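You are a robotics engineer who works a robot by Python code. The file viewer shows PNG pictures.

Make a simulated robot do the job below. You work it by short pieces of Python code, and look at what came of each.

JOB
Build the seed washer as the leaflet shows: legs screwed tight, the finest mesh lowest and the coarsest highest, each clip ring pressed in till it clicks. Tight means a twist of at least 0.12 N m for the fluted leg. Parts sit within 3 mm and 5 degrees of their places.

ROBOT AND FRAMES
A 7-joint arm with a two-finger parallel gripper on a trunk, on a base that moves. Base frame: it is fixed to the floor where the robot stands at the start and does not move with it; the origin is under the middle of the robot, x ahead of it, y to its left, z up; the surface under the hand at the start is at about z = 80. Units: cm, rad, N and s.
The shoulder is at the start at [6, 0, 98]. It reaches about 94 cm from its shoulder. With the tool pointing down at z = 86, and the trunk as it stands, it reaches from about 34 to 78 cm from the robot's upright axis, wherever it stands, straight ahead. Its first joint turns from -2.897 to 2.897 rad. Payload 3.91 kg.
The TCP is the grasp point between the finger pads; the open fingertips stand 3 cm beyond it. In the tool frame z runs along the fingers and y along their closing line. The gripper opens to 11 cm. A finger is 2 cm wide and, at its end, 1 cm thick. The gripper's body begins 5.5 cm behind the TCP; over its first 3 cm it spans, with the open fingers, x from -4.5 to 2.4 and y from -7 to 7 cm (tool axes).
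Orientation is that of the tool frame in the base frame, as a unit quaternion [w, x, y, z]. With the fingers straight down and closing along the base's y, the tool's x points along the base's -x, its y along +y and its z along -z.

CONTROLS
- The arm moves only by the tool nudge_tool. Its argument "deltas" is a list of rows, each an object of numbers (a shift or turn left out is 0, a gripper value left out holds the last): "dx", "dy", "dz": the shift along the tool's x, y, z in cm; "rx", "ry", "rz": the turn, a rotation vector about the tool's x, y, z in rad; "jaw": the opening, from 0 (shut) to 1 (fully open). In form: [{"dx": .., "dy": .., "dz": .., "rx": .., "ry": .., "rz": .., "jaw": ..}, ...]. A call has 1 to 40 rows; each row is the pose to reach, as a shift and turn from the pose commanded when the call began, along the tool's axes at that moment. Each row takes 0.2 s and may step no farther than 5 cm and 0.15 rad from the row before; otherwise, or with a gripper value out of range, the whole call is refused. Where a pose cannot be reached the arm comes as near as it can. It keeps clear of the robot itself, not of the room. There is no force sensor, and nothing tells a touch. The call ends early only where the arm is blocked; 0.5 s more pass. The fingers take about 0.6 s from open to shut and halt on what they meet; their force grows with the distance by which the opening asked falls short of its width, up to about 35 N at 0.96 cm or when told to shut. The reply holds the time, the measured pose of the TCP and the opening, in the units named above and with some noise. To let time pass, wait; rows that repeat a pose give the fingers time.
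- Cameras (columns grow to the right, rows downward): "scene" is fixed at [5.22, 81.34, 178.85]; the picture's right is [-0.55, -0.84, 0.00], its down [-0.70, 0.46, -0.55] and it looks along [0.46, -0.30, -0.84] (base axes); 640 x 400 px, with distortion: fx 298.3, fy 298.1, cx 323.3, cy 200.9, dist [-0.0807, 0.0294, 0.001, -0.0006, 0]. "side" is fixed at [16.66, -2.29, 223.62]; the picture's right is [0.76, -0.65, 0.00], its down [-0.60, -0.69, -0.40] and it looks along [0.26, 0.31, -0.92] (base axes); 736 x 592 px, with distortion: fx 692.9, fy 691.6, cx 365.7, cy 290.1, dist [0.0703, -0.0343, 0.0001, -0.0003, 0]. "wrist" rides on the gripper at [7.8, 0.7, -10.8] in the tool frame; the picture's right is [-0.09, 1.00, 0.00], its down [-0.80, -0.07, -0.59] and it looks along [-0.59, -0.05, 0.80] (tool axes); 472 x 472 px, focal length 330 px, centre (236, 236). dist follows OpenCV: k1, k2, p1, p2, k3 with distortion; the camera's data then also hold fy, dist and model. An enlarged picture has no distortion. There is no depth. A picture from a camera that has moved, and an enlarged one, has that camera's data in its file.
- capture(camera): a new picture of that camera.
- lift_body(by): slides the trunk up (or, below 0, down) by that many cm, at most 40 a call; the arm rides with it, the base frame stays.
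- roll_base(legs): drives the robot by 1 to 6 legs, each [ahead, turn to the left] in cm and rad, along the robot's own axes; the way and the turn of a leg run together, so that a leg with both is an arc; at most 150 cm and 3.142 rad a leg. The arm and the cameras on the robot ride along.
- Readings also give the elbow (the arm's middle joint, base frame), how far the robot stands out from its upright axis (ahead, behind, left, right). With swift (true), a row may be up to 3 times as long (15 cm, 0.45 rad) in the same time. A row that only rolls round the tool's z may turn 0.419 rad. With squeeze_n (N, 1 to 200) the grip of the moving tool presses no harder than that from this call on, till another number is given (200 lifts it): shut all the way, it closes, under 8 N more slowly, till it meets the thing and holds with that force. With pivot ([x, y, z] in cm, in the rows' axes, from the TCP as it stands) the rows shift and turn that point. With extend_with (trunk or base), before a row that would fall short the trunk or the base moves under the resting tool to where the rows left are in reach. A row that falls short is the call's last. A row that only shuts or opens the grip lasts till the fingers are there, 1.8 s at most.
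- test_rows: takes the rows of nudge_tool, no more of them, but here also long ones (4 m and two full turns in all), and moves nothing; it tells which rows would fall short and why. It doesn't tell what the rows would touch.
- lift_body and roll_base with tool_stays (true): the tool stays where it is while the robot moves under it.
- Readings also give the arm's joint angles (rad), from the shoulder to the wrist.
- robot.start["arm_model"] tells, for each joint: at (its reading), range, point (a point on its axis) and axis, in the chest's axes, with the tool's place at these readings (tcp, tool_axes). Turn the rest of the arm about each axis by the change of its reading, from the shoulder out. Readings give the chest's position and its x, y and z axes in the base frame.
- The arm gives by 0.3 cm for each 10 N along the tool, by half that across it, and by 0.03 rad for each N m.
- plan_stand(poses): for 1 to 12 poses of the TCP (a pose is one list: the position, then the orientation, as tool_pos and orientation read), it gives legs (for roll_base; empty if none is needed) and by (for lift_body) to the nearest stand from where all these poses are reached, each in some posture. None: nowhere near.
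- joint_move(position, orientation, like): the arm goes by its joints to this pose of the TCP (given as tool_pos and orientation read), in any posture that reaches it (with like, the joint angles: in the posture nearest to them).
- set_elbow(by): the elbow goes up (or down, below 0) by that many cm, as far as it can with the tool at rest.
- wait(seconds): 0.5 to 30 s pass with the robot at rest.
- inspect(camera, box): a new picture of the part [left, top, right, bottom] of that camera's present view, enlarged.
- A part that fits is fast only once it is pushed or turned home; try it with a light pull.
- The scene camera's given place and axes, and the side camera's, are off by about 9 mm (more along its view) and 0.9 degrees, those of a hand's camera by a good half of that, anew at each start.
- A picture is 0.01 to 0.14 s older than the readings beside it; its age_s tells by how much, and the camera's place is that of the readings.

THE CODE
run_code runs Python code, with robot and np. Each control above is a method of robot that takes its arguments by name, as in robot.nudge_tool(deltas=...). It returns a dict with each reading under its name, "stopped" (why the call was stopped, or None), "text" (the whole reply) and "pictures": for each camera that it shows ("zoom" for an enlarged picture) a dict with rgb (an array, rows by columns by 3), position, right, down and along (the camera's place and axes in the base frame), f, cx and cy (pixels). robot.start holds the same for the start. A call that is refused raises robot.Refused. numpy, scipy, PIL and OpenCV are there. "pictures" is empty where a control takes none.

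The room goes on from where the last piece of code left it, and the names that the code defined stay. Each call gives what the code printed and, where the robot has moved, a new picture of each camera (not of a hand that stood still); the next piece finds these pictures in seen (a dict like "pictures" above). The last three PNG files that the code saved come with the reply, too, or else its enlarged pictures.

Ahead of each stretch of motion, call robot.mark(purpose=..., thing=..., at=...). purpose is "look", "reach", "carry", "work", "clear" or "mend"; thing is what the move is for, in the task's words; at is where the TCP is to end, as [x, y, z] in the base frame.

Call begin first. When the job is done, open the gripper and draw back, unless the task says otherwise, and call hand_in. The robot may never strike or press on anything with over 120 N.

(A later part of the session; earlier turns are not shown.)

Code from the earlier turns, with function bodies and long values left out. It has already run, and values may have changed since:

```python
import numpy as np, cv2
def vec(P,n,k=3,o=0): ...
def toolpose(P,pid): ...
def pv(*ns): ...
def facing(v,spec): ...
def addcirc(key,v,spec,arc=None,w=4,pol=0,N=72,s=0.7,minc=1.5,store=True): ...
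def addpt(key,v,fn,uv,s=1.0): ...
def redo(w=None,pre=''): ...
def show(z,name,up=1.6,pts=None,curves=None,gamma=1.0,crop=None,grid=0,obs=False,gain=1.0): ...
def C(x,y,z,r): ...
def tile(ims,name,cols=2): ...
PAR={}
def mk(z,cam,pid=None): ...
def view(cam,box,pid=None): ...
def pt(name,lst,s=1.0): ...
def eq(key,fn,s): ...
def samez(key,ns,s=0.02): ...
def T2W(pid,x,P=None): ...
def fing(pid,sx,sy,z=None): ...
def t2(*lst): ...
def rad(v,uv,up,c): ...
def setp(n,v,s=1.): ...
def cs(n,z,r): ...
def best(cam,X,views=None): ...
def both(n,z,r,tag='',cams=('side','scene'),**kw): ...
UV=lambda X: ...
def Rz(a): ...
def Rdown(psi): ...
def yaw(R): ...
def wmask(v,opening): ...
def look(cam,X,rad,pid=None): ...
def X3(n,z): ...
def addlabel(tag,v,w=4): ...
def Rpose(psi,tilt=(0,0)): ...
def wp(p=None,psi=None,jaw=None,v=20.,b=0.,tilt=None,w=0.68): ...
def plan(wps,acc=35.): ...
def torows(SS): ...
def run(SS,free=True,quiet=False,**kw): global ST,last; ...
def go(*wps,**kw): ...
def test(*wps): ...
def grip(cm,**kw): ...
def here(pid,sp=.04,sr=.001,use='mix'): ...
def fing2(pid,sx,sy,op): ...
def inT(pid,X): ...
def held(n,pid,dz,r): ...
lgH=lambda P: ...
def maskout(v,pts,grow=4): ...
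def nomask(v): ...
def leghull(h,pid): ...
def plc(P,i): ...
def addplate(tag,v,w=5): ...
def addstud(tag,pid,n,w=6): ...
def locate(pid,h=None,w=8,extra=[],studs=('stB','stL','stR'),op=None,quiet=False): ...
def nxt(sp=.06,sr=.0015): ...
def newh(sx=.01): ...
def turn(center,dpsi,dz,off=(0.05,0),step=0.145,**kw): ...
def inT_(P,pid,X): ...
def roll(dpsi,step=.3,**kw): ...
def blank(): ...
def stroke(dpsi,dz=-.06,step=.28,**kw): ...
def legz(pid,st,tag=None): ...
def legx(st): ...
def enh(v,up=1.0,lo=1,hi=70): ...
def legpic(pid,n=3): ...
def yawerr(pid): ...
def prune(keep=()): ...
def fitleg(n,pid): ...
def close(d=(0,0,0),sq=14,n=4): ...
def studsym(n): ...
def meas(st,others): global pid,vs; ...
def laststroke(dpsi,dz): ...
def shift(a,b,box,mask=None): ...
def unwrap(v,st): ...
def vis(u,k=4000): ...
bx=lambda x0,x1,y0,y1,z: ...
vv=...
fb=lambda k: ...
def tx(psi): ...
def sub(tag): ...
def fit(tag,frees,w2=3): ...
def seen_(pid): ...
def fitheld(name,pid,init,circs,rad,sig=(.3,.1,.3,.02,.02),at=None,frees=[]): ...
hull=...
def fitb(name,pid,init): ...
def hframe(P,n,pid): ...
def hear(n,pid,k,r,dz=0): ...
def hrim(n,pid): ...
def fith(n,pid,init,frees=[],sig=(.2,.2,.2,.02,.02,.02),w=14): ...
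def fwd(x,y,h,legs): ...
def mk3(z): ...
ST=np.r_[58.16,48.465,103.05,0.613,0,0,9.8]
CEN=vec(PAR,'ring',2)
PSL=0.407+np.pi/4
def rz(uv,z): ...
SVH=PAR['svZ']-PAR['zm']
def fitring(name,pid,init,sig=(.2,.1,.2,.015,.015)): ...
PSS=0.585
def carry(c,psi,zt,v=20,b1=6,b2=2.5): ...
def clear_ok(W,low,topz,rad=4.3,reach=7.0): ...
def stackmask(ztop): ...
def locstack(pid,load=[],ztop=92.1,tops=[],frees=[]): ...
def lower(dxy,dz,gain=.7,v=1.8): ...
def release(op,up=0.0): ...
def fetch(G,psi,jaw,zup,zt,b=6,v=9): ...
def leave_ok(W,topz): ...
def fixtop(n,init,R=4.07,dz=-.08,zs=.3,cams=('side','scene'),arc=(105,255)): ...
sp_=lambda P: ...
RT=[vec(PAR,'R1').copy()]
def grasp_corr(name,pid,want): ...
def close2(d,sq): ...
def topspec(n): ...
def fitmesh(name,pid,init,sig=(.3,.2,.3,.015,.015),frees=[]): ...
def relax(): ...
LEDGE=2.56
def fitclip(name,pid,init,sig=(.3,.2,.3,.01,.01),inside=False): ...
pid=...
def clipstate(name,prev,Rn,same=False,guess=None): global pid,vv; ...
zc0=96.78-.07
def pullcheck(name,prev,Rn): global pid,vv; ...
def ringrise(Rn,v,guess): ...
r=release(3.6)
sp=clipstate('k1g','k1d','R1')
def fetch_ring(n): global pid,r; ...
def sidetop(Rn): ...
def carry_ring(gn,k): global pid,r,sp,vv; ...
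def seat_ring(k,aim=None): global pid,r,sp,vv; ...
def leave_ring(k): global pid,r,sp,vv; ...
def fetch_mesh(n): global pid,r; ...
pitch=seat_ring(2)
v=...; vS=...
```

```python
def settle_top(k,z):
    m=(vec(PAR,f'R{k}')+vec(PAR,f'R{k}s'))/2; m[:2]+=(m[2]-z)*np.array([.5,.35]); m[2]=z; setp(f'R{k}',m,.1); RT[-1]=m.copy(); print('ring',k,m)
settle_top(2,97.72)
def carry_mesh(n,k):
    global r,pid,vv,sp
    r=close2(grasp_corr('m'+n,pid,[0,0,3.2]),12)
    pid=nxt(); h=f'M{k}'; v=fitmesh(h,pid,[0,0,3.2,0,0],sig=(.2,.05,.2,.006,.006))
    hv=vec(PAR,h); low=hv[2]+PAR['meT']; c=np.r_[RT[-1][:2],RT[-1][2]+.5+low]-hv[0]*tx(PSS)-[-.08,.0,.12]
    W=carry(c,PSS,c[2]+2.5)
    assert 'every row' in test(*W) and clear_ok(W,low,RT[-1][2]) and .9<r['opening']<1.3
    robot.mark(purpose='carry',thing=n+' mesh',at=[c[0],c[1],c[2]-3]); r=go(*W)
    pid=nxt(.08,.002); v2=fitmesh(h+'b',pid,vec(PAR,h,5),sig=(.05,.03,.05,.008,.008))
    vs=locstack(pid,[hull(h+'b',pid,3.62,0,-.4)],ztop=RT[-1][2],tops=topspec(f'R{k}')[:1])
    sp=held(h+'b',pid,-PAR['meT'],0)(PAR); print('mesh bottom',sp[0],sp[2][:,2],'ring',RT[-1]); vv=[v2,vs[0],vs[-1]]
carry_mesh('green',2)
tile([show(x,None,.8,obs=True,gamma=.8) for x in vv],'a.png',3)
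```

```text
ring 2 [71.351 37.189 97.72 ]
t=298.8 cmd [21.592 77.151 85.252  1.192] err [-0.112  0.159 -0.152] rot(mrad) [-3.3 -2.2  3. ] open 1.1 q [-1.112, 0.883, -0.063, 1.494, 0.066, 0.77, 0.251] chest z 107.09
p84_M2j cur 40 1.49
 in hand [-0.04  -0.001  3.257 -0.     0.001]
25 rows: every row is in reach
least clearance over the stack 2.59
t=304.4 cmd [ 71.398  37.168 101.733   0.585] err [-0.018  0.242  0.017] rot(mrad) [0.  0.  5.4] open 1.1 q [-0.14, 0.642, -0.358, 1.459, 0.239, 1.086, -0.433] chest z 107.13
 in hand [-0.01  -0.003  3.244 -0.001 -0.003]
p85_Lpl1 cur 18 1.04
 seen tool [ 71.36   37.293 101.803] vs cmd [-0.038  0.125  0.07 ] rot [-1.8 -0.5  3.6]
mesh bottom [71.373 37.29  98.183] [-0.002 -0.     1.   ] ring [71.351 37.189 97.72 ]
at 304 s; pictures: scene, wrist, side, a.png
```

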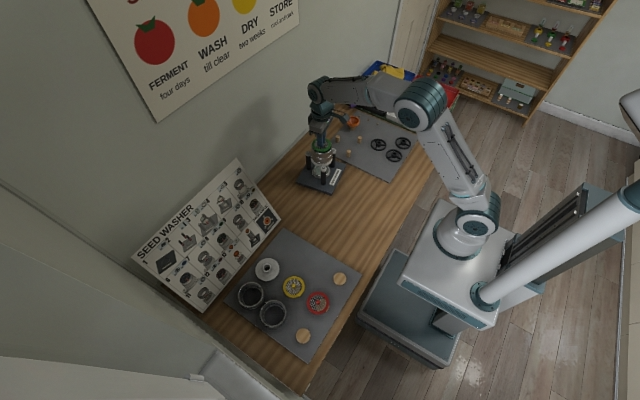

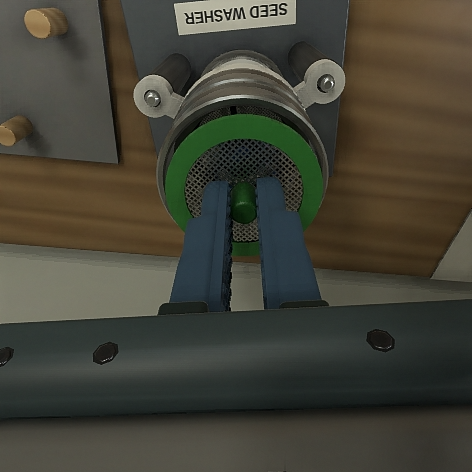

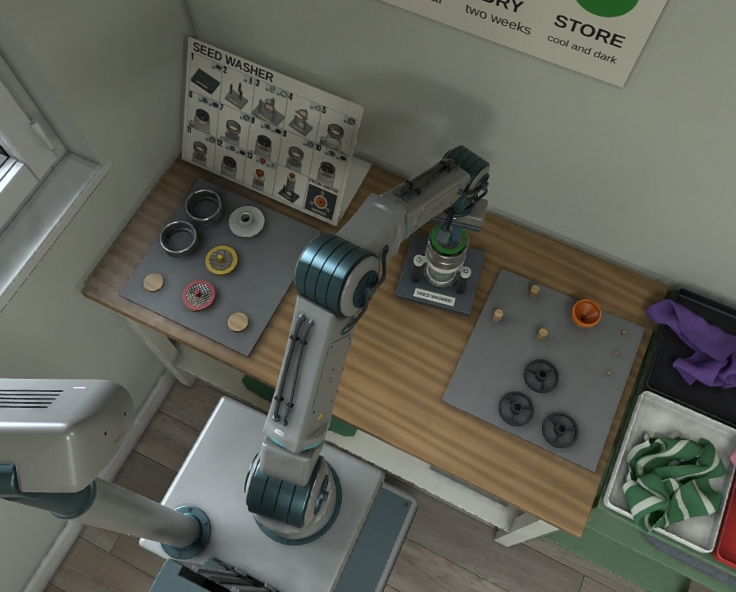

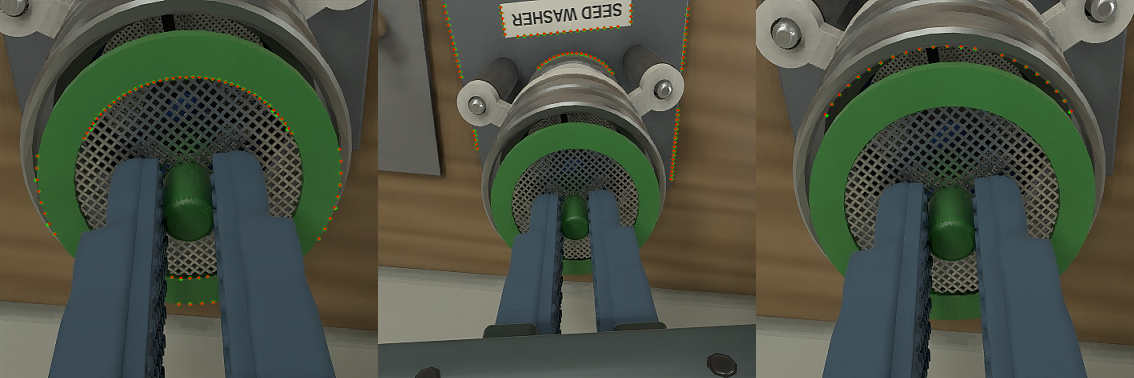

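```python
def seat_mesh(k):
    global r,pid,vv,sp
    h=f'M{k}'; Rn=f'R{k}'
    r=lower(RT[-1][:2]-sp[0][:2],RT[-1][2]-LEDGE-.12-sp[0][2],v=2.5)
    pid=nxt(.08,.002); v3=fitmesh(h+'c',pid,vec(PAR,h+'b',5),sig=(.05,.03,.1,.008,.008)); relax(); vs=locstack(pid,[],ztop=RT[-1][2],tops=topspec(Rn),frees=['top0',Rn,'hy'])
    sp=held(h+'c',pid,-PAR['meT'],0)(PAR); dep=PAR[Rn+'.2']-sp[0][2]; print('mesh bottom',sp[0],sp[2][:,2],'ring',vec(PAR,Rn),'depth',round(dep,3)); vv=[v3,vs[-2]]; RT[-1]=vec(PAR,Rn).copy()
    return dep
def fetch_clip(n,psi):
    global r,pid
    G=X3(n,PAR['clZ']+.22+3)+[.05,.03,0]; robot.mark(purpose='reach',thing='clip ring',at=list(G))
    W=fetch(G,psi,4.2,RT[-1][2]+3+3.5,max(97.5,RT[-1][2]),b=5)
    assert 'every row' in test(*W) and leave_ok(W,RT[-1][2])
    r=go(*W); pid=nxt(); q=inT(pid,X3(n,'clZ')); return fitclip('k'+n,pid,[*q,0,0],sig=(.3,.3,.2,.004,.004))
dep=seat_mesh(2)
ims=[show(x,None,.8,obs=True,gamma=.8) for x in vv]
if abs(dep-LEDGE)<.1:
    robot.mark(purpose='clear',thing='green mesh',at=[ST[0],ST[1],ST[2]+6]); r=release(2.7)
    v,vh=fetch_clip('c2',0.2); ims.append(show(v,None,.8,obs=True,gamma=.6))
tile(ims,'a.png',3)
```

```text
t=306.1 cmd [71.383 37.097 98.59   0.585] err [-0.133  0.093  0.01 ] rot(mrad) [0.  0.  5.4] open 1.1 q [-0.131, 0.674, -0.346, 1.496, 0.248, 1.018, -0.443] chest z 107.14
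 in hand [-0.014 -0.001  3.239 -0.002 -0.003]
p86_Lt1 cur 13 1.39
 seen tool [71.268 37.119 98.777] vs cmd [-0.115  0.022  0.188] rot [-1.4 -0.4  4.5]
mesh bottom [71.282 37.122 95.162] [-0.001 -0.002  1.   ] ring [71.344 37.167 97.727] depth 2.565
t=306.7 cmd [71.383 37.097 98.59   0.585] err [-0.143  0.083  0.04 ] rot(mrad) [0.  0.  5.4] open 2.68 q [-0.131, 0.675, -0.344, 1.497, 0.25, 1.014, -0.443] chest z 107.13
18 rows: every row is in reach
fingertips over the stack 1.88
t=310.7 cmd [71.159  6.257 84.773  0.2  ] err [ 0.021  0.153 -0.073] rot(mrad) [-0.4  4.   2.3] open 4.17 q [0.386, 0.869, -0.38, 1.627, 0.436, 0.733, -0.752] chest z 107.15
p87_kc2i cur 19 1.03
p87_kc2h cur 48 2.22
 in hand [-0.027 -0.118  3.104  0.     0.   ]
at 311 s; pictures: scene, wrist, side, a.png
```

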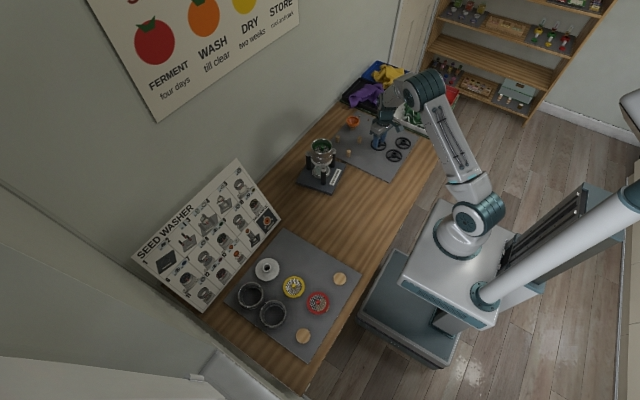

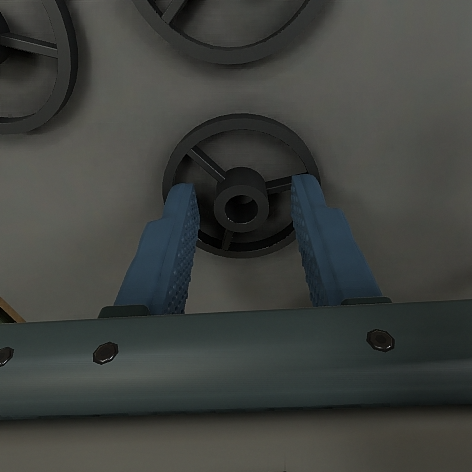

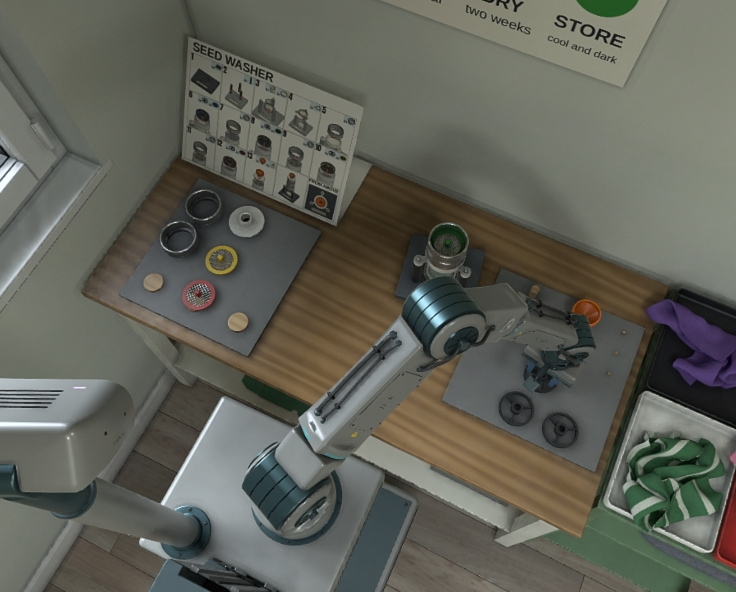

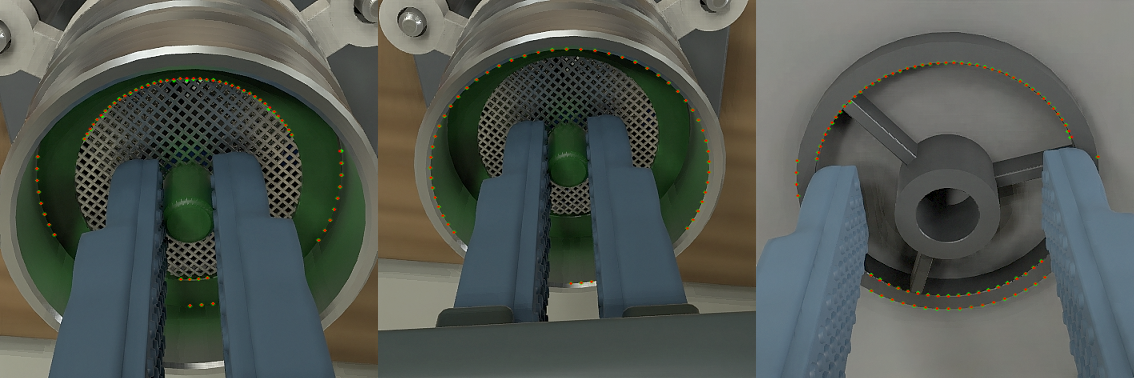

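```python
def carry_clip(n,k):
    global r,pid,vv,sp
    r=close2(grasp_corr('k'+n,pid,[0,0,3.13]),35)
    pid=nxt(); h=f'K{k}'; v,vh=fitclip(h,pid,[0,0,3.13,0,0],sig=(.2,.05,.2,.008,.008))
    hv=vec(PAR,h); low=hv[2]+.8; c=np.r_[RT[-1][:2],RT[-1][2]+.5+low]-hv[0]*tx(PSS)-[.0,.07,.08]
    W=carry(c,PSS,c[2]+2.5)
    assert 'every row' in test(*W) and clear_ok(W,low,RT[-1][2]) and 2.0<r['opening']<2.5
    robot.mark(purpose='carry',thing='clip ring',at=[c[0],c[1],c[2]-2.6]); r=go(*W)
    pid=nxt(.08,.002); v2,vh2=fitclip(h+'b',pid,vec(PAR,h,5),sig=(.04,.03,.04,.005,.005))
    vs=locstack(pid,[hull(h+'b',pid,3.62,0,-.8)],ztop=RT[-1][2],tops=topspec(f'R{k}')[:1])
    sp=held(h+'b',pid,-.8,0)(PAR); print('clip bottom',sp[0],sp[2][:,2],'ring',RT[-1]); vv=[v2,vs[0],vs[-1]]
vS=sidetop('R2')
carry_clip('c2',2)
tile([show(x,None,.8,obs=True,gamma=.7) for x in vv],'a.png',3)
```

```text
side camera: [71.331 37.162 97.727] model [71.344 37.167 97.727]
t=311.5 cmd [71.194  6.168 84.799  0.2  ] err [-0.024  0.122 -0.019] rot(mrad) [-0.2  2.   2.3] open 2.23 q [0.386, 0.869, -0.382, 1.621, 0.435, 0.737, -0.75] chest z 107.15
p88_K2h cur 48 2.39
 in hand [ 0.074  0.001  3.202 -0.003  0.   ]
17 rows: every row is in reach
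least clearance over the stack 2.53
t=315.4 cmd [ 71.406  37.138 102.15    0.585] err [-0.146  0.122 -0.09 ] rot(mrad) [ 3.6 -5.2 -2.9] open 2.23 q [-0.131, 0.628, -0.342, 1.466, 0.227, 1.079, -0.419] chest z 107.12
p89_K2bh cur 48 2.29
 in hand [ 0.069 -0.004  3.21  -0.004  0.002]
 seen tool [ 71.197  37.356 102.136] vs cmd [-0.208  0.218 -0.014] rot [ 4.1 -6.8  0.2]
clip bottom [71.167 37.333 98.125] [-0.003 -0.007  1.   ] ring [71.344 37.167 97.727]
at 315 s; pictures: scene, wrist, side, a.png
```

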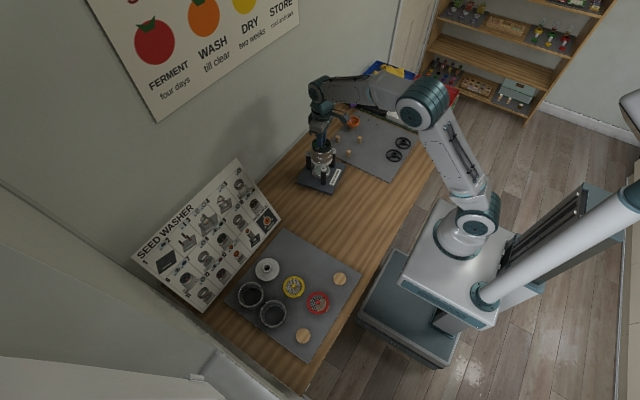

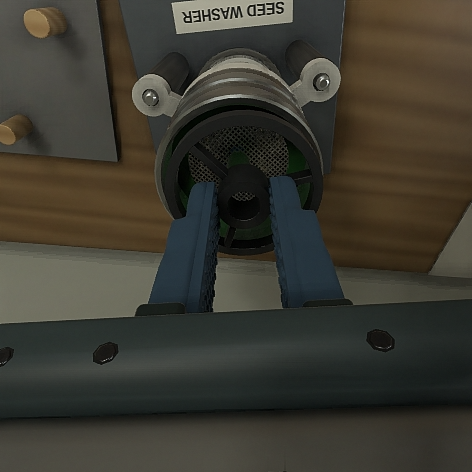

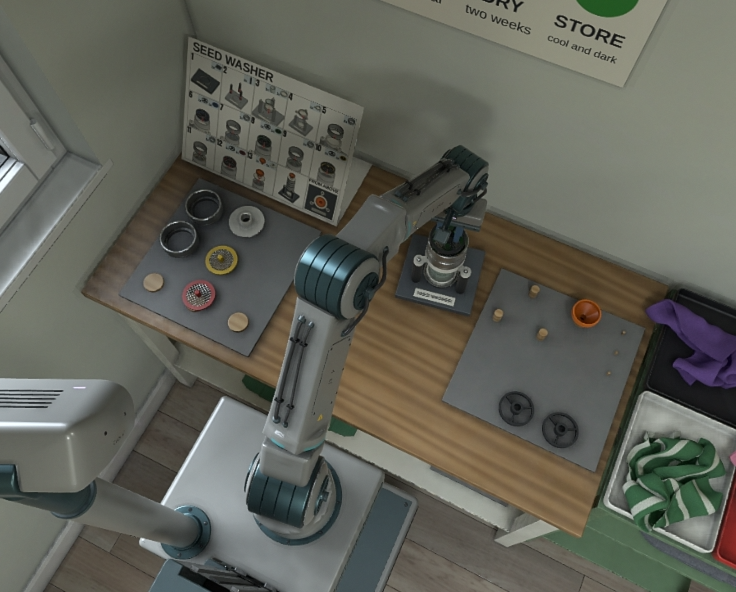

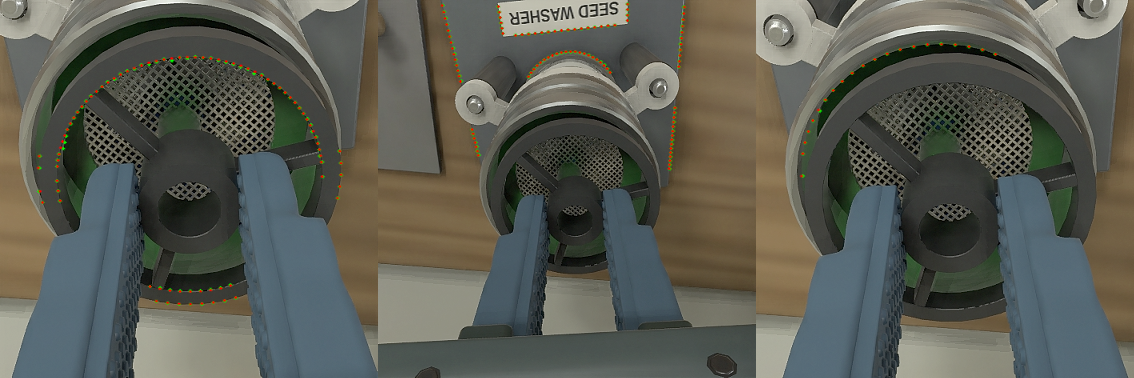

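```python
def seat_clip(k,gain=.75):
    global r,pid,vv,sp,zc0
    h=f'K{k}'; Rn=f'R{k}'; b=sp[0]; tg=ST[:3]+np.r_[(RT[-1][:2]-b[:2])*gain,RT[-1][2]-2.1-.15-b[2]]
    r=go(wp([tg[0],tg[1],ST[2]-.12],v=1.2,b=.08),wp(tg,v=2.2),free=False)
    sp=clipstate(h+'c',h+'b',Rn); dep=PAR[Rn+'.2']-sp[0][2]
    if dep<1.9: return False
    zc0=toolpose(PAR,pid)[0][2]-.09
    robot.mark(purpose='work',thing='clip ring',at=list(ST[:3]))
    r=go(wp([ST[0],ST[1],zc0-1.35],v=1.5),free=False)
    sp=clipstate(h+'d',h+'c',Rn); vp=vv
    r=go(wp([ST[0],ST[1],zc0+.27],v=2.2),free=False)
    pid=nxt(.08,.002); v2,vh2=fitclip(h+'e',pid,vec(PAR,h+'d',5),sig=(.02,.03,.15,.008,.008),inside=True); vs=locstack(pid,[],ztop=PAR[Rn+'.2']+.3)
    up=held(h+'e',pid,-.8,0)(PAR)[0]-sp[0]; v=look('wrist',vec(PAR,Rn),5,pid); ru=ringrise(Rn,v,up[2]); print('clip rose',up,'ring rose',ru[2]-PAR[Rn+'.2'])
    vv=[vp[0],v2]; return True
ok=seat_clip(2); print(ok)
tile([show(x,None,1.0,gamma=.6,grid=50) for x in vv[:2]],'a.png',2)
```

```text
t=317.3 cmd [71.538 37.013 99.502  0.585] err [-0.148  0.107  0.058] rot(mrad) [ 3.6 -5.2 -2.9] open 2.23 q [-0.141, 0.661, -0.363, 1.491, 0.258, 1.03, -0.447] chest z 106.9
p90_K2ch cur 48 1.9
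 in hand [ 0.064  0.001  3.236 -0.004  0.012]
 seen tool [71.37  37.067 99.655] vs cmd [-0.169  0.054  0.153] rot [ 3.2 -6.8 -2.3]
clip bottom [71.334 37.043 95.619] [ 0.005 -0.     1.   ] ring [71.363 37.053 97.718] hopper [71.378 37.159 92.089] depth 2.1
t=318.6 cmd [71.538 37.013 98.215  0.585] err [-0.208  0.037  1.345] rot(mrad) [  7.9 -12.2  -0.9] open 2.25 q [-0.138, 0.665, -0.36, 1.491, 0.264, 1.021, -0.449] chest z 107.06
p91_K2dh cur 48 1.24
 in hand [ 0.043 -0.009  3.241  0.002  0.018]
 seen tool [71.349 37.061 99.605] vs cmd [-0.19   0.048  1.391] rot [  8.6 -14.1  -2.5]
clip bottom [71.364 37.055 95.565] [-0.     0.004  1.   ] ring [71.356 37.058 97.713] hopper [71.371 37.164 92.093] depth 2.148
t=320.0 cmd [71.538 37.013 99.835  0.585] err [-0.048  0.057  0.065] rot(mrad) [ 3.6 -5.2  1.6] open 2.21 q [-0.138, 0.658, -0.361, 1.485, 0.255, 1.037, -0.445] chest z 107.04
p92_K2eh cur 48 1.22
 in hand [ 0.035 -0.009  3.222  0.002  0.012]
 seen tool [71.441 37.025 99.957] vs cmd [-0.097  0.012  0.123] rot [ 3.4 -7.3 -0.3]
  guess 0.0 inliers 19 of 55 [71.329 37.112 97.659]
  guess 0.3706963983704554 inliers 29 of 64 [71.333 37.011 98.161]
clip rose [ 0.075 -0.05   0.371] ring rose 0.44827199222034153
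True
at 320 s; pictures: scene, wrist, side, a.png
```

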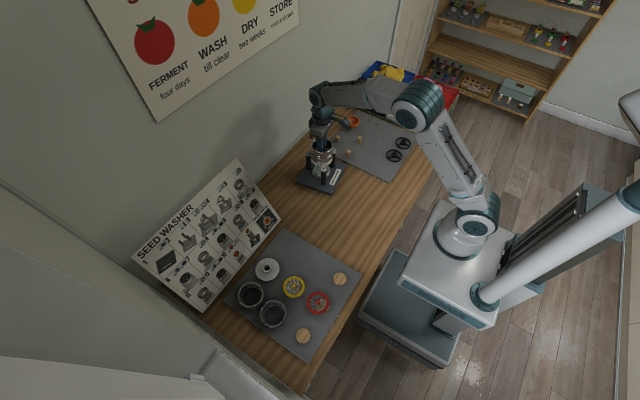

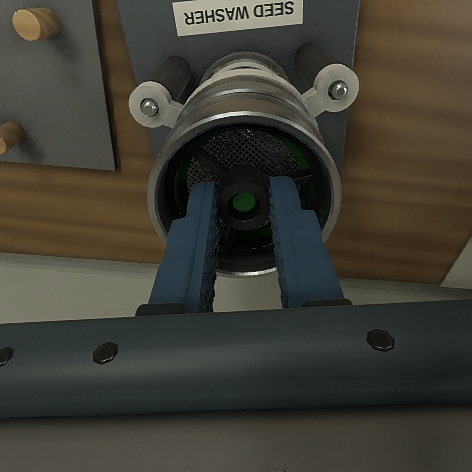

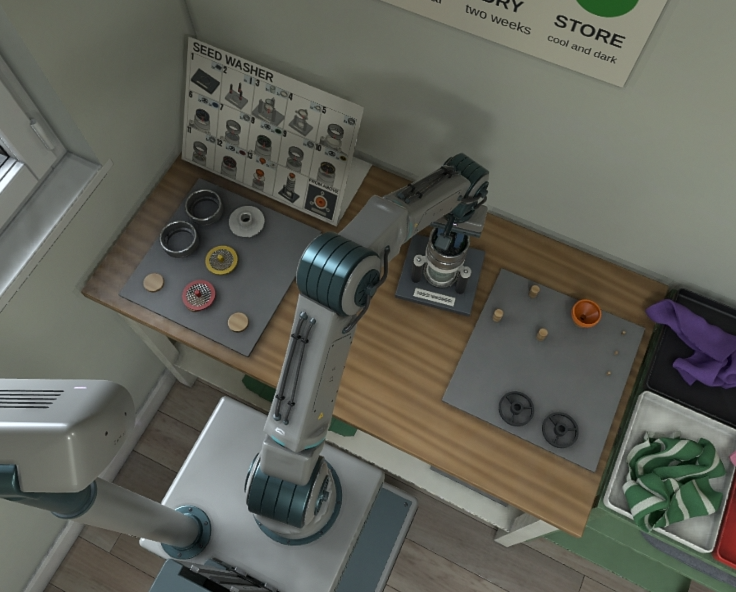

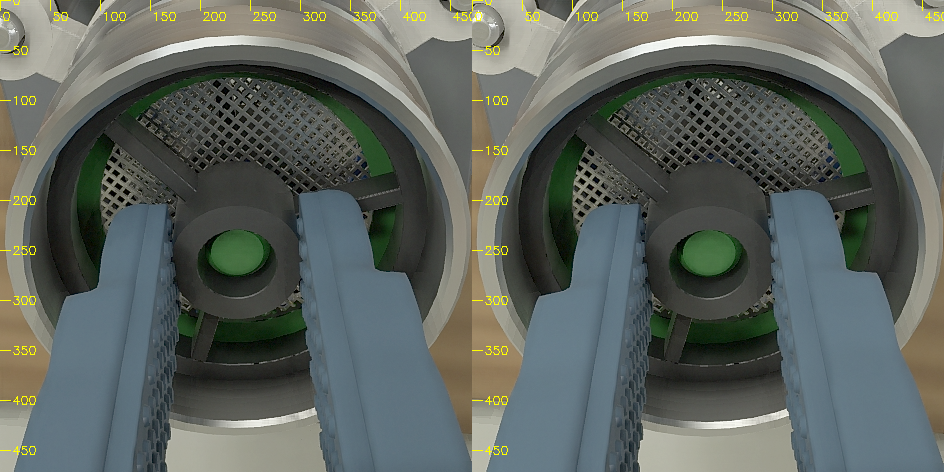

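```python
def finish_clip(k,gain=.7):
    global r,pid,sp
    h=f'K{k}'; Rn=f'R{k}'; cur=held(h+'e',pid,-.8,0)(PAR)[0][:2]; d=(CEN-cur)*gain
    r=go(wp([ST[0]+d[0],ST[1]+d[1],ST[2]-.08],v=1.0,b=.05),wp([ST[0]+d[0],ST[1]+d[1],zc0-.12],v=1.2),free=False)
    robot.mark(purpose='clear',thing='clip ring',at=[ST[0],ST[1],ST[2]+5])
    r=release(3.6); sp=clipstate(h+'f',h+'e',Rn,guess=cur+d); RT[-1]=vec(PAR,Rn).copy()
finish_clip(2)
v=fetch_ring('r4'); vS=sidetop('R2')
tile([show(v,None,1.1,obs=True,gamma=.7),show(vS,None,1.2,gamma=.6,crop=[170,140,570,560])],'a.png',2)
```

```text
t=320.9 cmd [71.448 37.143 99.445  0.585] err [-0.068  0.087  0.085] rot(mrad) [ 6.1 -6.5  1.6] open 2.21 q [-0.14, 0.661, -0.358, 1.492, 0.257, 1.026, -0.445] chest z 107.05
t=321.5 cmd [71.448 37.143 99.445  0.585] err [-0.038  0.097  0.105] rot(mrad) [-5.2 -3.6  1.6] open 3.63 q [-0.141, 0.667, -0.361, 1.484, 0.251, 1.035, -0.44] chest z 107.05
 in hand [ 0.045 -0.011  3.248 -0.002  0.003]
 seen tool [71.377 37.219 99.6  ] vs cmd [-0.072  0.076  0.155] rot [-5.  -4.2  0.5]
clip bottom [71.36  37.165 95.551] [-0.001  0.005  1.   ] ring [71.347 37.17  97.707] hopper [71.378 37.185 92.098] depth 2.155
24 rows: every row is in reach
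fingertips over the stack 2.38
t=326.8 cmd [31.79  81.628 85.019  1.192] err [-0.12   0.012 -0.039] rot(mrad) [-1.7 -1.1 -3.1] open 9.84 q [-0.97, 1.025, -0.098, 1.199, 0.106, 0.923, 0.087] chest z 107.07
 in hand [ 0.002 -0.043  0.828  0.     0.003]
 side camera: [71.324 37.132 97.707] model [71.347 37.17  97.707]
at 327 s; pictures: scene, wrist, side, a.png
```

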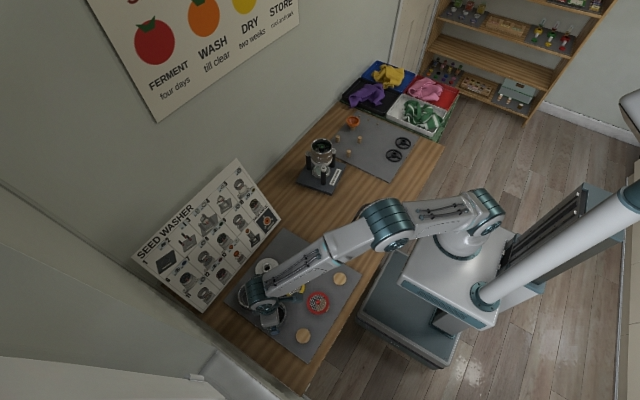

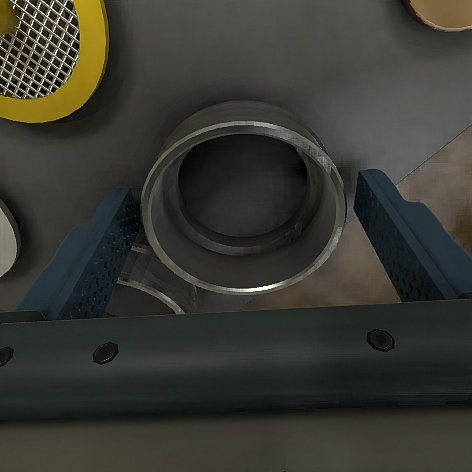

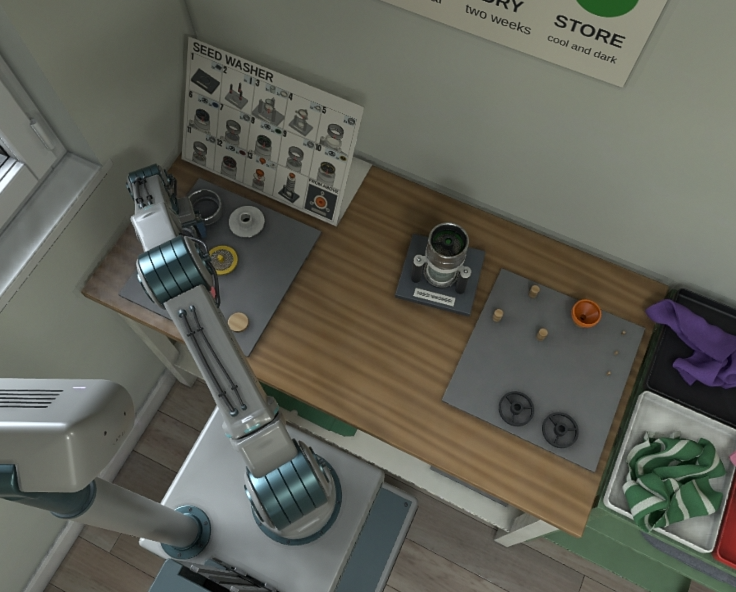

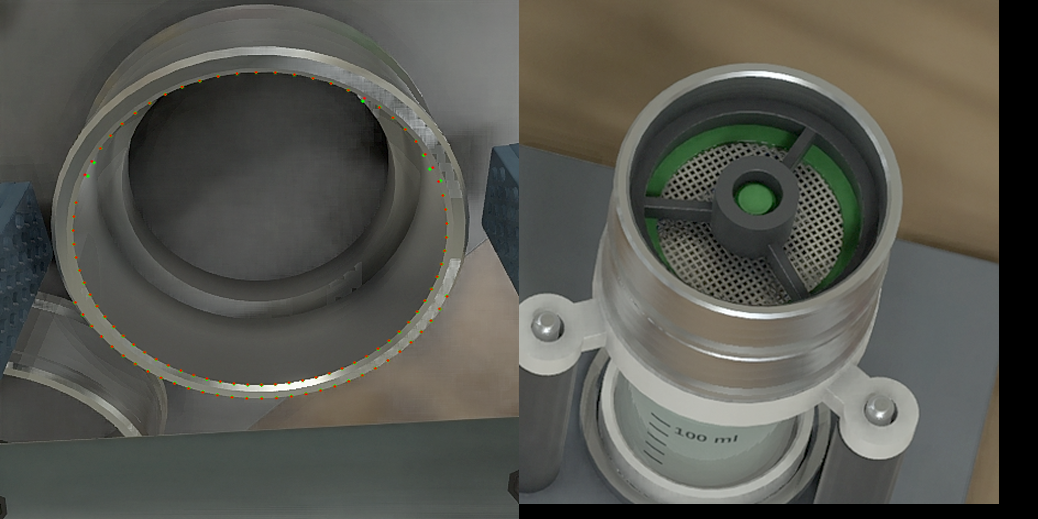

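```python
import inspect as _I
carry_ring('gr4',3); tile(vv[:4]) if False else None
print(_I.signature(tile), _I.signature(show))
```

```text
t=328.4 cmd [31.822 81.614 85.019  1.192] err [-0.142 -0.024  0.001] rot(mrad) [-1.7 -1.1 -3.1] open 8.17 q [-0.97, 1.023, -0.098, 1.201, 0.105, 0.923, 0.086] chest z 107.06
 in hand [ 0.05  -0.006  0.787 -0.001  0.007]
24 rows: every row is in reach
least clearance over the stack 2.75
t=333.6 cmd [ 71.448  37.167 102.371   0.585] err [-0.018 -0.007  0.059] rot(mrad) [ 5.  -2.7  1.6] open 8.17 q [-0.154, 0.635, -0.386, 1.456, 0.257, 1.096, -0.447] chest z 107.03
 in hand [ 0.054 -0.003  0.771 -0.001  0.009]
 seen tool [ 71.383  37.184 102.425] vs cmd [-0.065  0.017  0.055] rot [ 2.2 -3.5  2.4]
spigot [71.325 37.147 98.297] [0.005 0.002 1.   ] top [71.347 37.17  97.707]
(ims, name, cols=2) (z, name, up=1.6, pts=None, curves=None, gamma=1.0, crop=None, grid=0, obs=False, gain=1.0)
at 334 s; pictures: scene, wrist, side, 723_zoom.png, 724_zoom.png, 725_zoom.png
```

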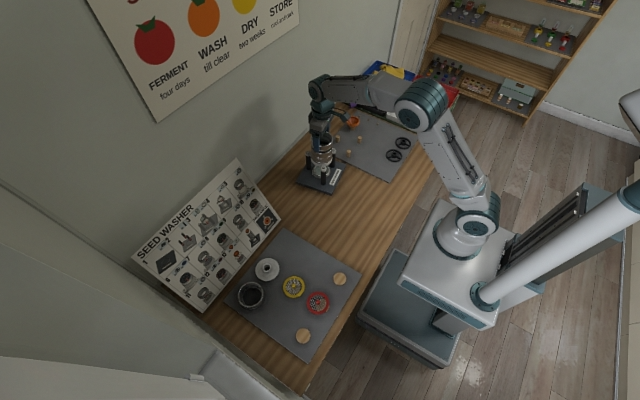

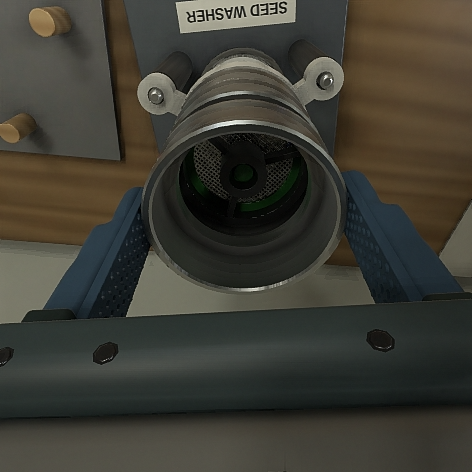

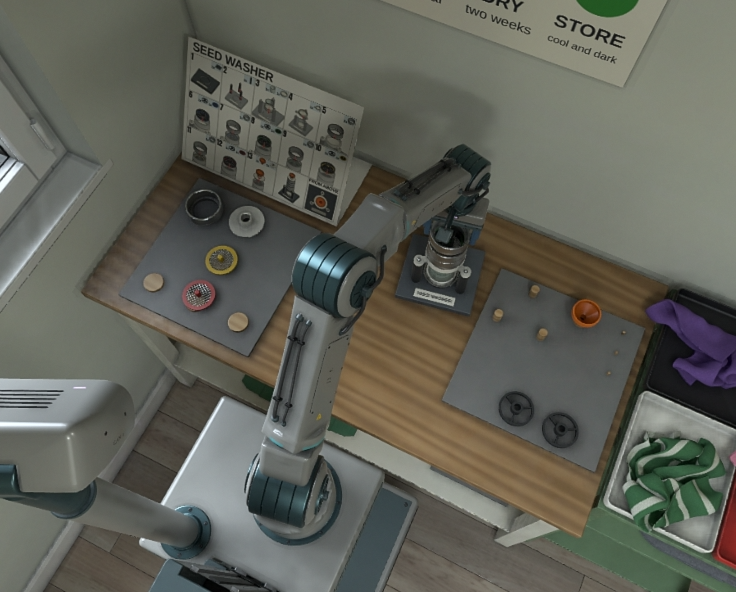

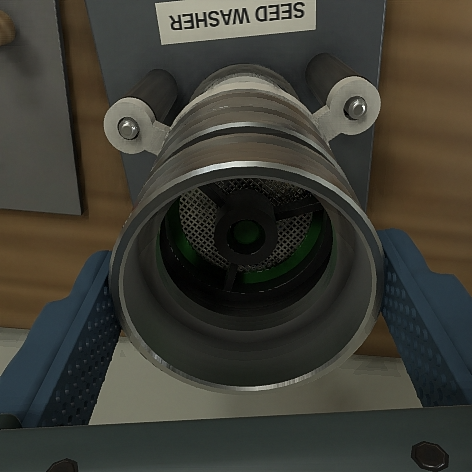

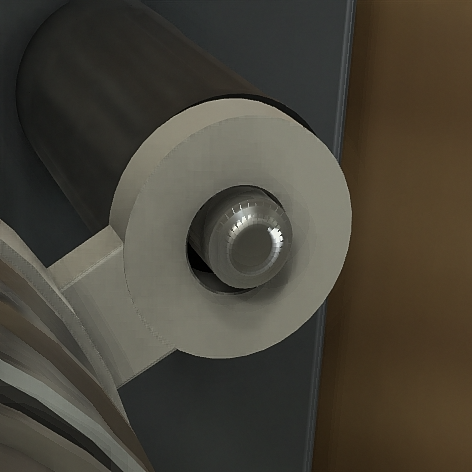

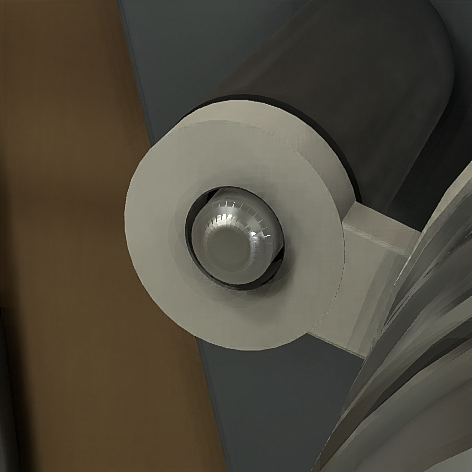

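```python
pitch=seat_ring(3)
if abs(pitch-2.81)<.12:
    leave_ring(3); vm=fetch_mesh('yellow') if 'yellow.0' in PAR else print([k for k in PAR if k.endswith('.0') and len(k)<10][:80])
    vs_=sidetop('R3')
```

```text
t=334.8 cmd [ 71.45   37.185 101.03    0.585] err [-0.14   0.085  0.22 ] rot(mrad) [ 5.  -2.7  1.6] open 8.17 q [-0.152, 0.649, -0.38, 1.466, 0.26, 1.073, -0.449] chest z 107.04
 in hand [ 0.052 -0.005  0.768 -0.002  0.012]
 seen tool [ 71.384  37.241 101.33 ] vs cmd [-0.066  0.056  0.3  ] rot [ 1.7 -3.2  2.3]
ring top [ 71.345  37.209 100.562] [0.008 0.003 1.   ] pitch 2.855
t=335.7 cmd [ 71.45   37.185 101.15    0.585] err [ 0.07  -0.015 -0.02 ] rot(mrad) [ 5.  -2.7  1.6] open 9.63 q [-0.152, 0.651, -0.38, 1.466, 0.26, 1.073, -0.449] chest z 107.03
 in hand [ 0.069 -0.013  0.699 -0.002  0.011]
 seen tool [ 71.401  37.257 101.253] vs cmd [-0.048  0.072  0.102] rot [ 1.8 -2.4  2.4]
ring 3 top [ 71.353  37.209 100.554] [0.008 0.003 1.   ] pitch 2.847
23 rows: every row is in reach
fingertips over the stack 1.04
t=340.9 cmd [36.021 71.691 85.2    1.192] err [-0.021 -0.041  0.05 ] rot(mrad) [-2.2 -3.9 -1.4] open 3.38 q [-0.88, 0.833, -0.112, 1.606, 0.119, 0.71, -0.054] chest z 107.07
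 in hand [-0.074  0.058  3.406 -0.003 -0.003]
 side camera: [ 71.338  37.171 100.554] model [ 71.353  37.209 100.554]
at 341 s; pictures: scene, wrist, side, 736_zoom.png, 739_zoom.png, 740_zoom.png
```

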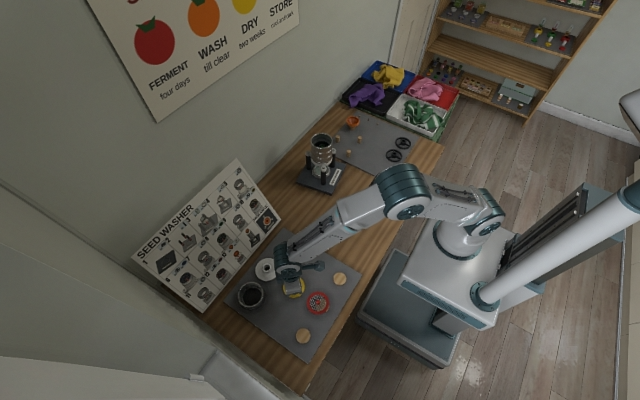

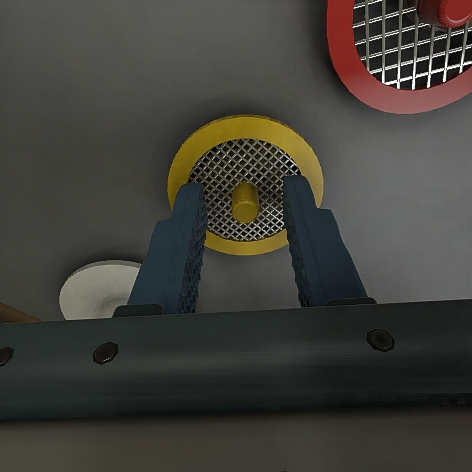

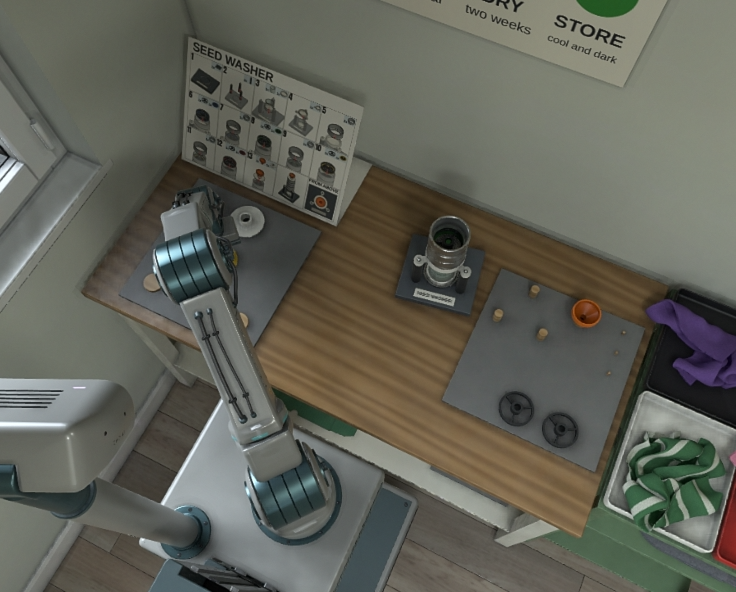

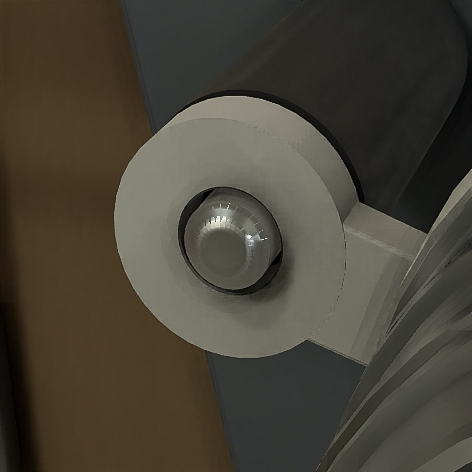

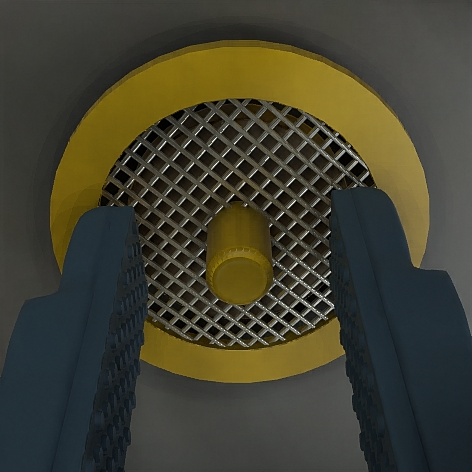

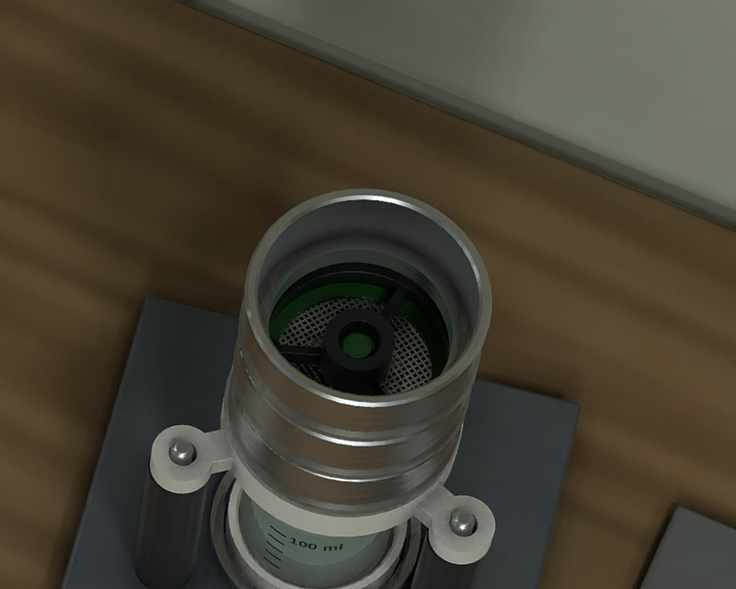

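```python
settle_top(3,100.53); carry_mesh('yellow',3)
```

```text
ring 3 [ 71.357  37.198 100.53 ]
t=343.0 cmd [35.995 71.749 84.994  1.192] err [-0.005  0.021 -0.064] rot(mrad) [ 0.   0.  -1.4] open 1.07 q [-0.876, 0.838, -0.106, 1.604, 0.122, 0.707, -0.056] chest z 107.07
 in hand [-0.124 -0.009  3.123 -0.001 -0.005]
22 rows: every row is in reach
least clearance over the stack 2.62
t=347.9 cmd [ 71.334  37.13  104.408   0.585] err [-0.024  0.    -0.158] rot(mrad) [-3.8 -1.2 -0.9] open 1.07 q [-0.159, 0.616, -0.389, 1.431, 0.239, 1.143, -0.428] chest z 107.03
 in hand [-0.125 -0.01   3.131 -0.004 -0.007]
 seen tool [ 71.249  37.225 104.415] vs cmd [-0.084  0.095  0.007] rot [-3.7 -2.3 -2.6]
mesh bottom [ 71.368  37.275 100.909] [-0.006 -0.004  1.   ] ring [ 71.357  37.198 100.53 ]
at 348 s; pictures: scene, wrist, side, 748_zoom.png, 749_zoom.png, 750_zoom.png
```

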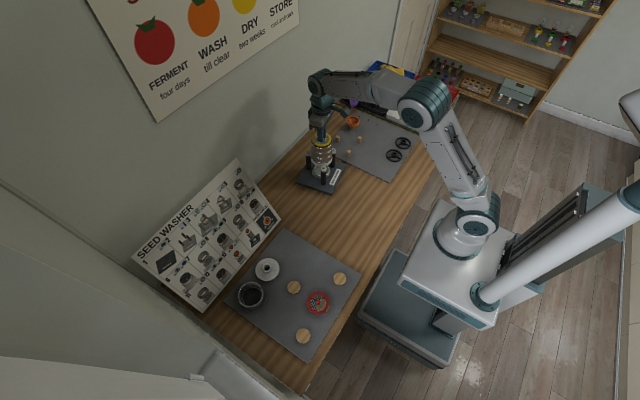

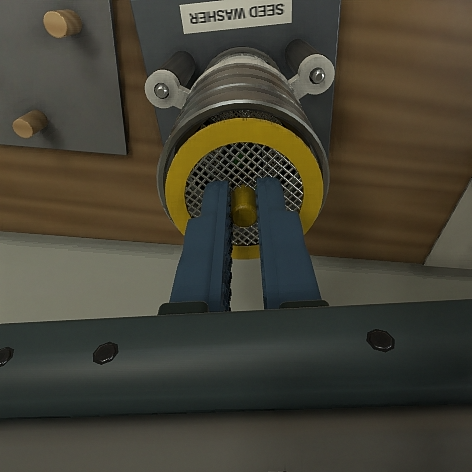

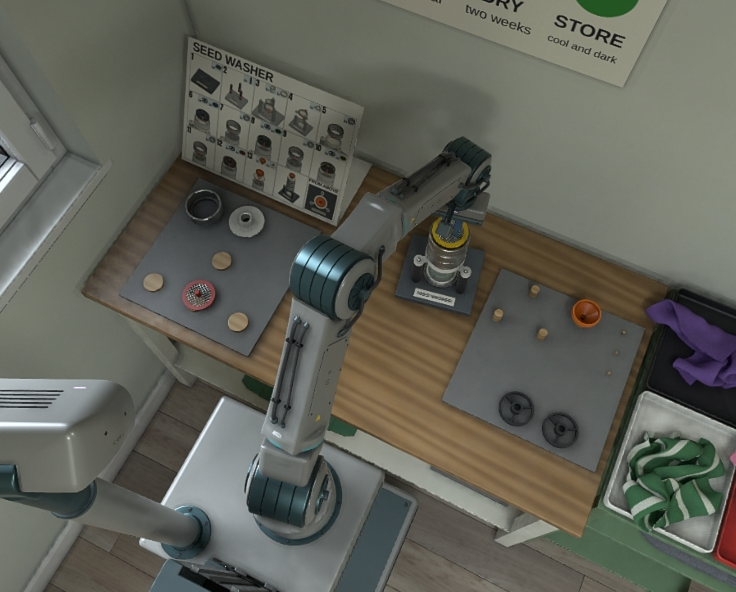

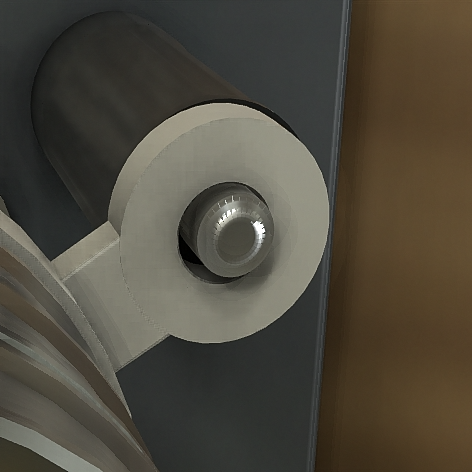

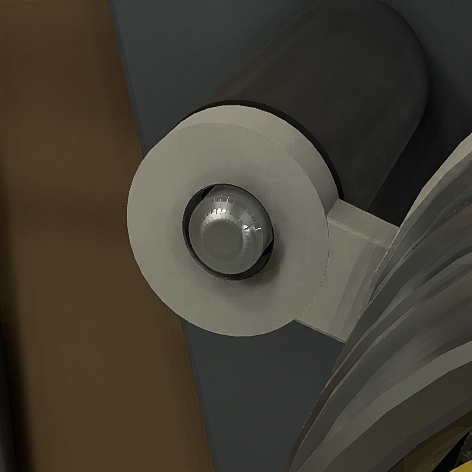

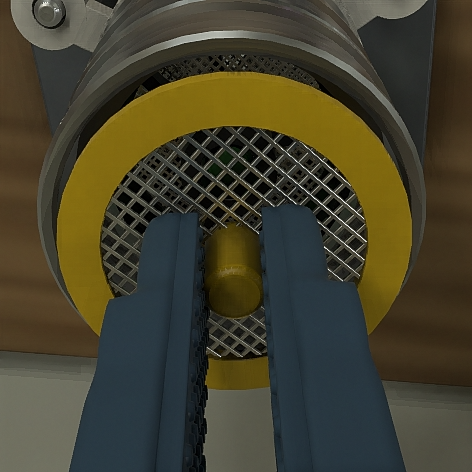

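```python
dep=seat_mesh(3)
if abs(dep-2.56)<.1:
    robot.mark(purpose='clear',thing='yellow mesh',at=[ST[0],ST[1],ST[2]+6]); r=release(2.7)
    vk=fetch_clip('c3',0.2)
```

```text
t=349.6 cmd [ 71.326  37.076 101.349   0.585] err [-0.066  0.054  0.081] rot(mrad) [-3.8 -1.2 -0.9] open 1.07 q [-0.152, 0.642, -0.377, 1.471, 0.25, 1.073, -0.438] chest z 107.03
 in hand [-0.134 -0.006  3.145 -0.002 -0.005]
p102_Lt1 cur 12 1.37
 seen tool [ 71.281  37.101 101.48 ] vs cmd [-0.045  0.025  0.131] rot [-4.3 -1.9 -1.8]
mesh bottom [71.405 37.156 97.959] [-0.005 -0.     1.   ] ring [ 71.383  37.212 100.536] depth 2.577
t=350.1 cmd [ 71.326  37.076 101.349   0.585] err [-0.076  0.054  0.071] rot(mrad) [-3.8 -1.2 -0.9] open 2.67 q [-0.152, 0.642, -0.377, 1.471, 0.25, 1.073, -0.438] chest z 107.03
20 rows: every row is in reach
fingertips over the stack 1.97
t=354.6 cmd [62.189  4.75  84.773  0.2  ] err [-0.129  0.15   0.017] rot(mrad) [ 0.2 -2.   2.3] open 4.15 q [0.414, 0.726, -0.393, 1.948, 0.497, 0.562, -0.922] chest z 107.1
p103_kc3h cur 48 2.11
 in hand [ 0.042 -0.088  3.32   0.001  0.004]
at 355 s; pictures: scene, wrist, side, 758_zoom.png, 762_zoom.png, 763_zoom.png
```

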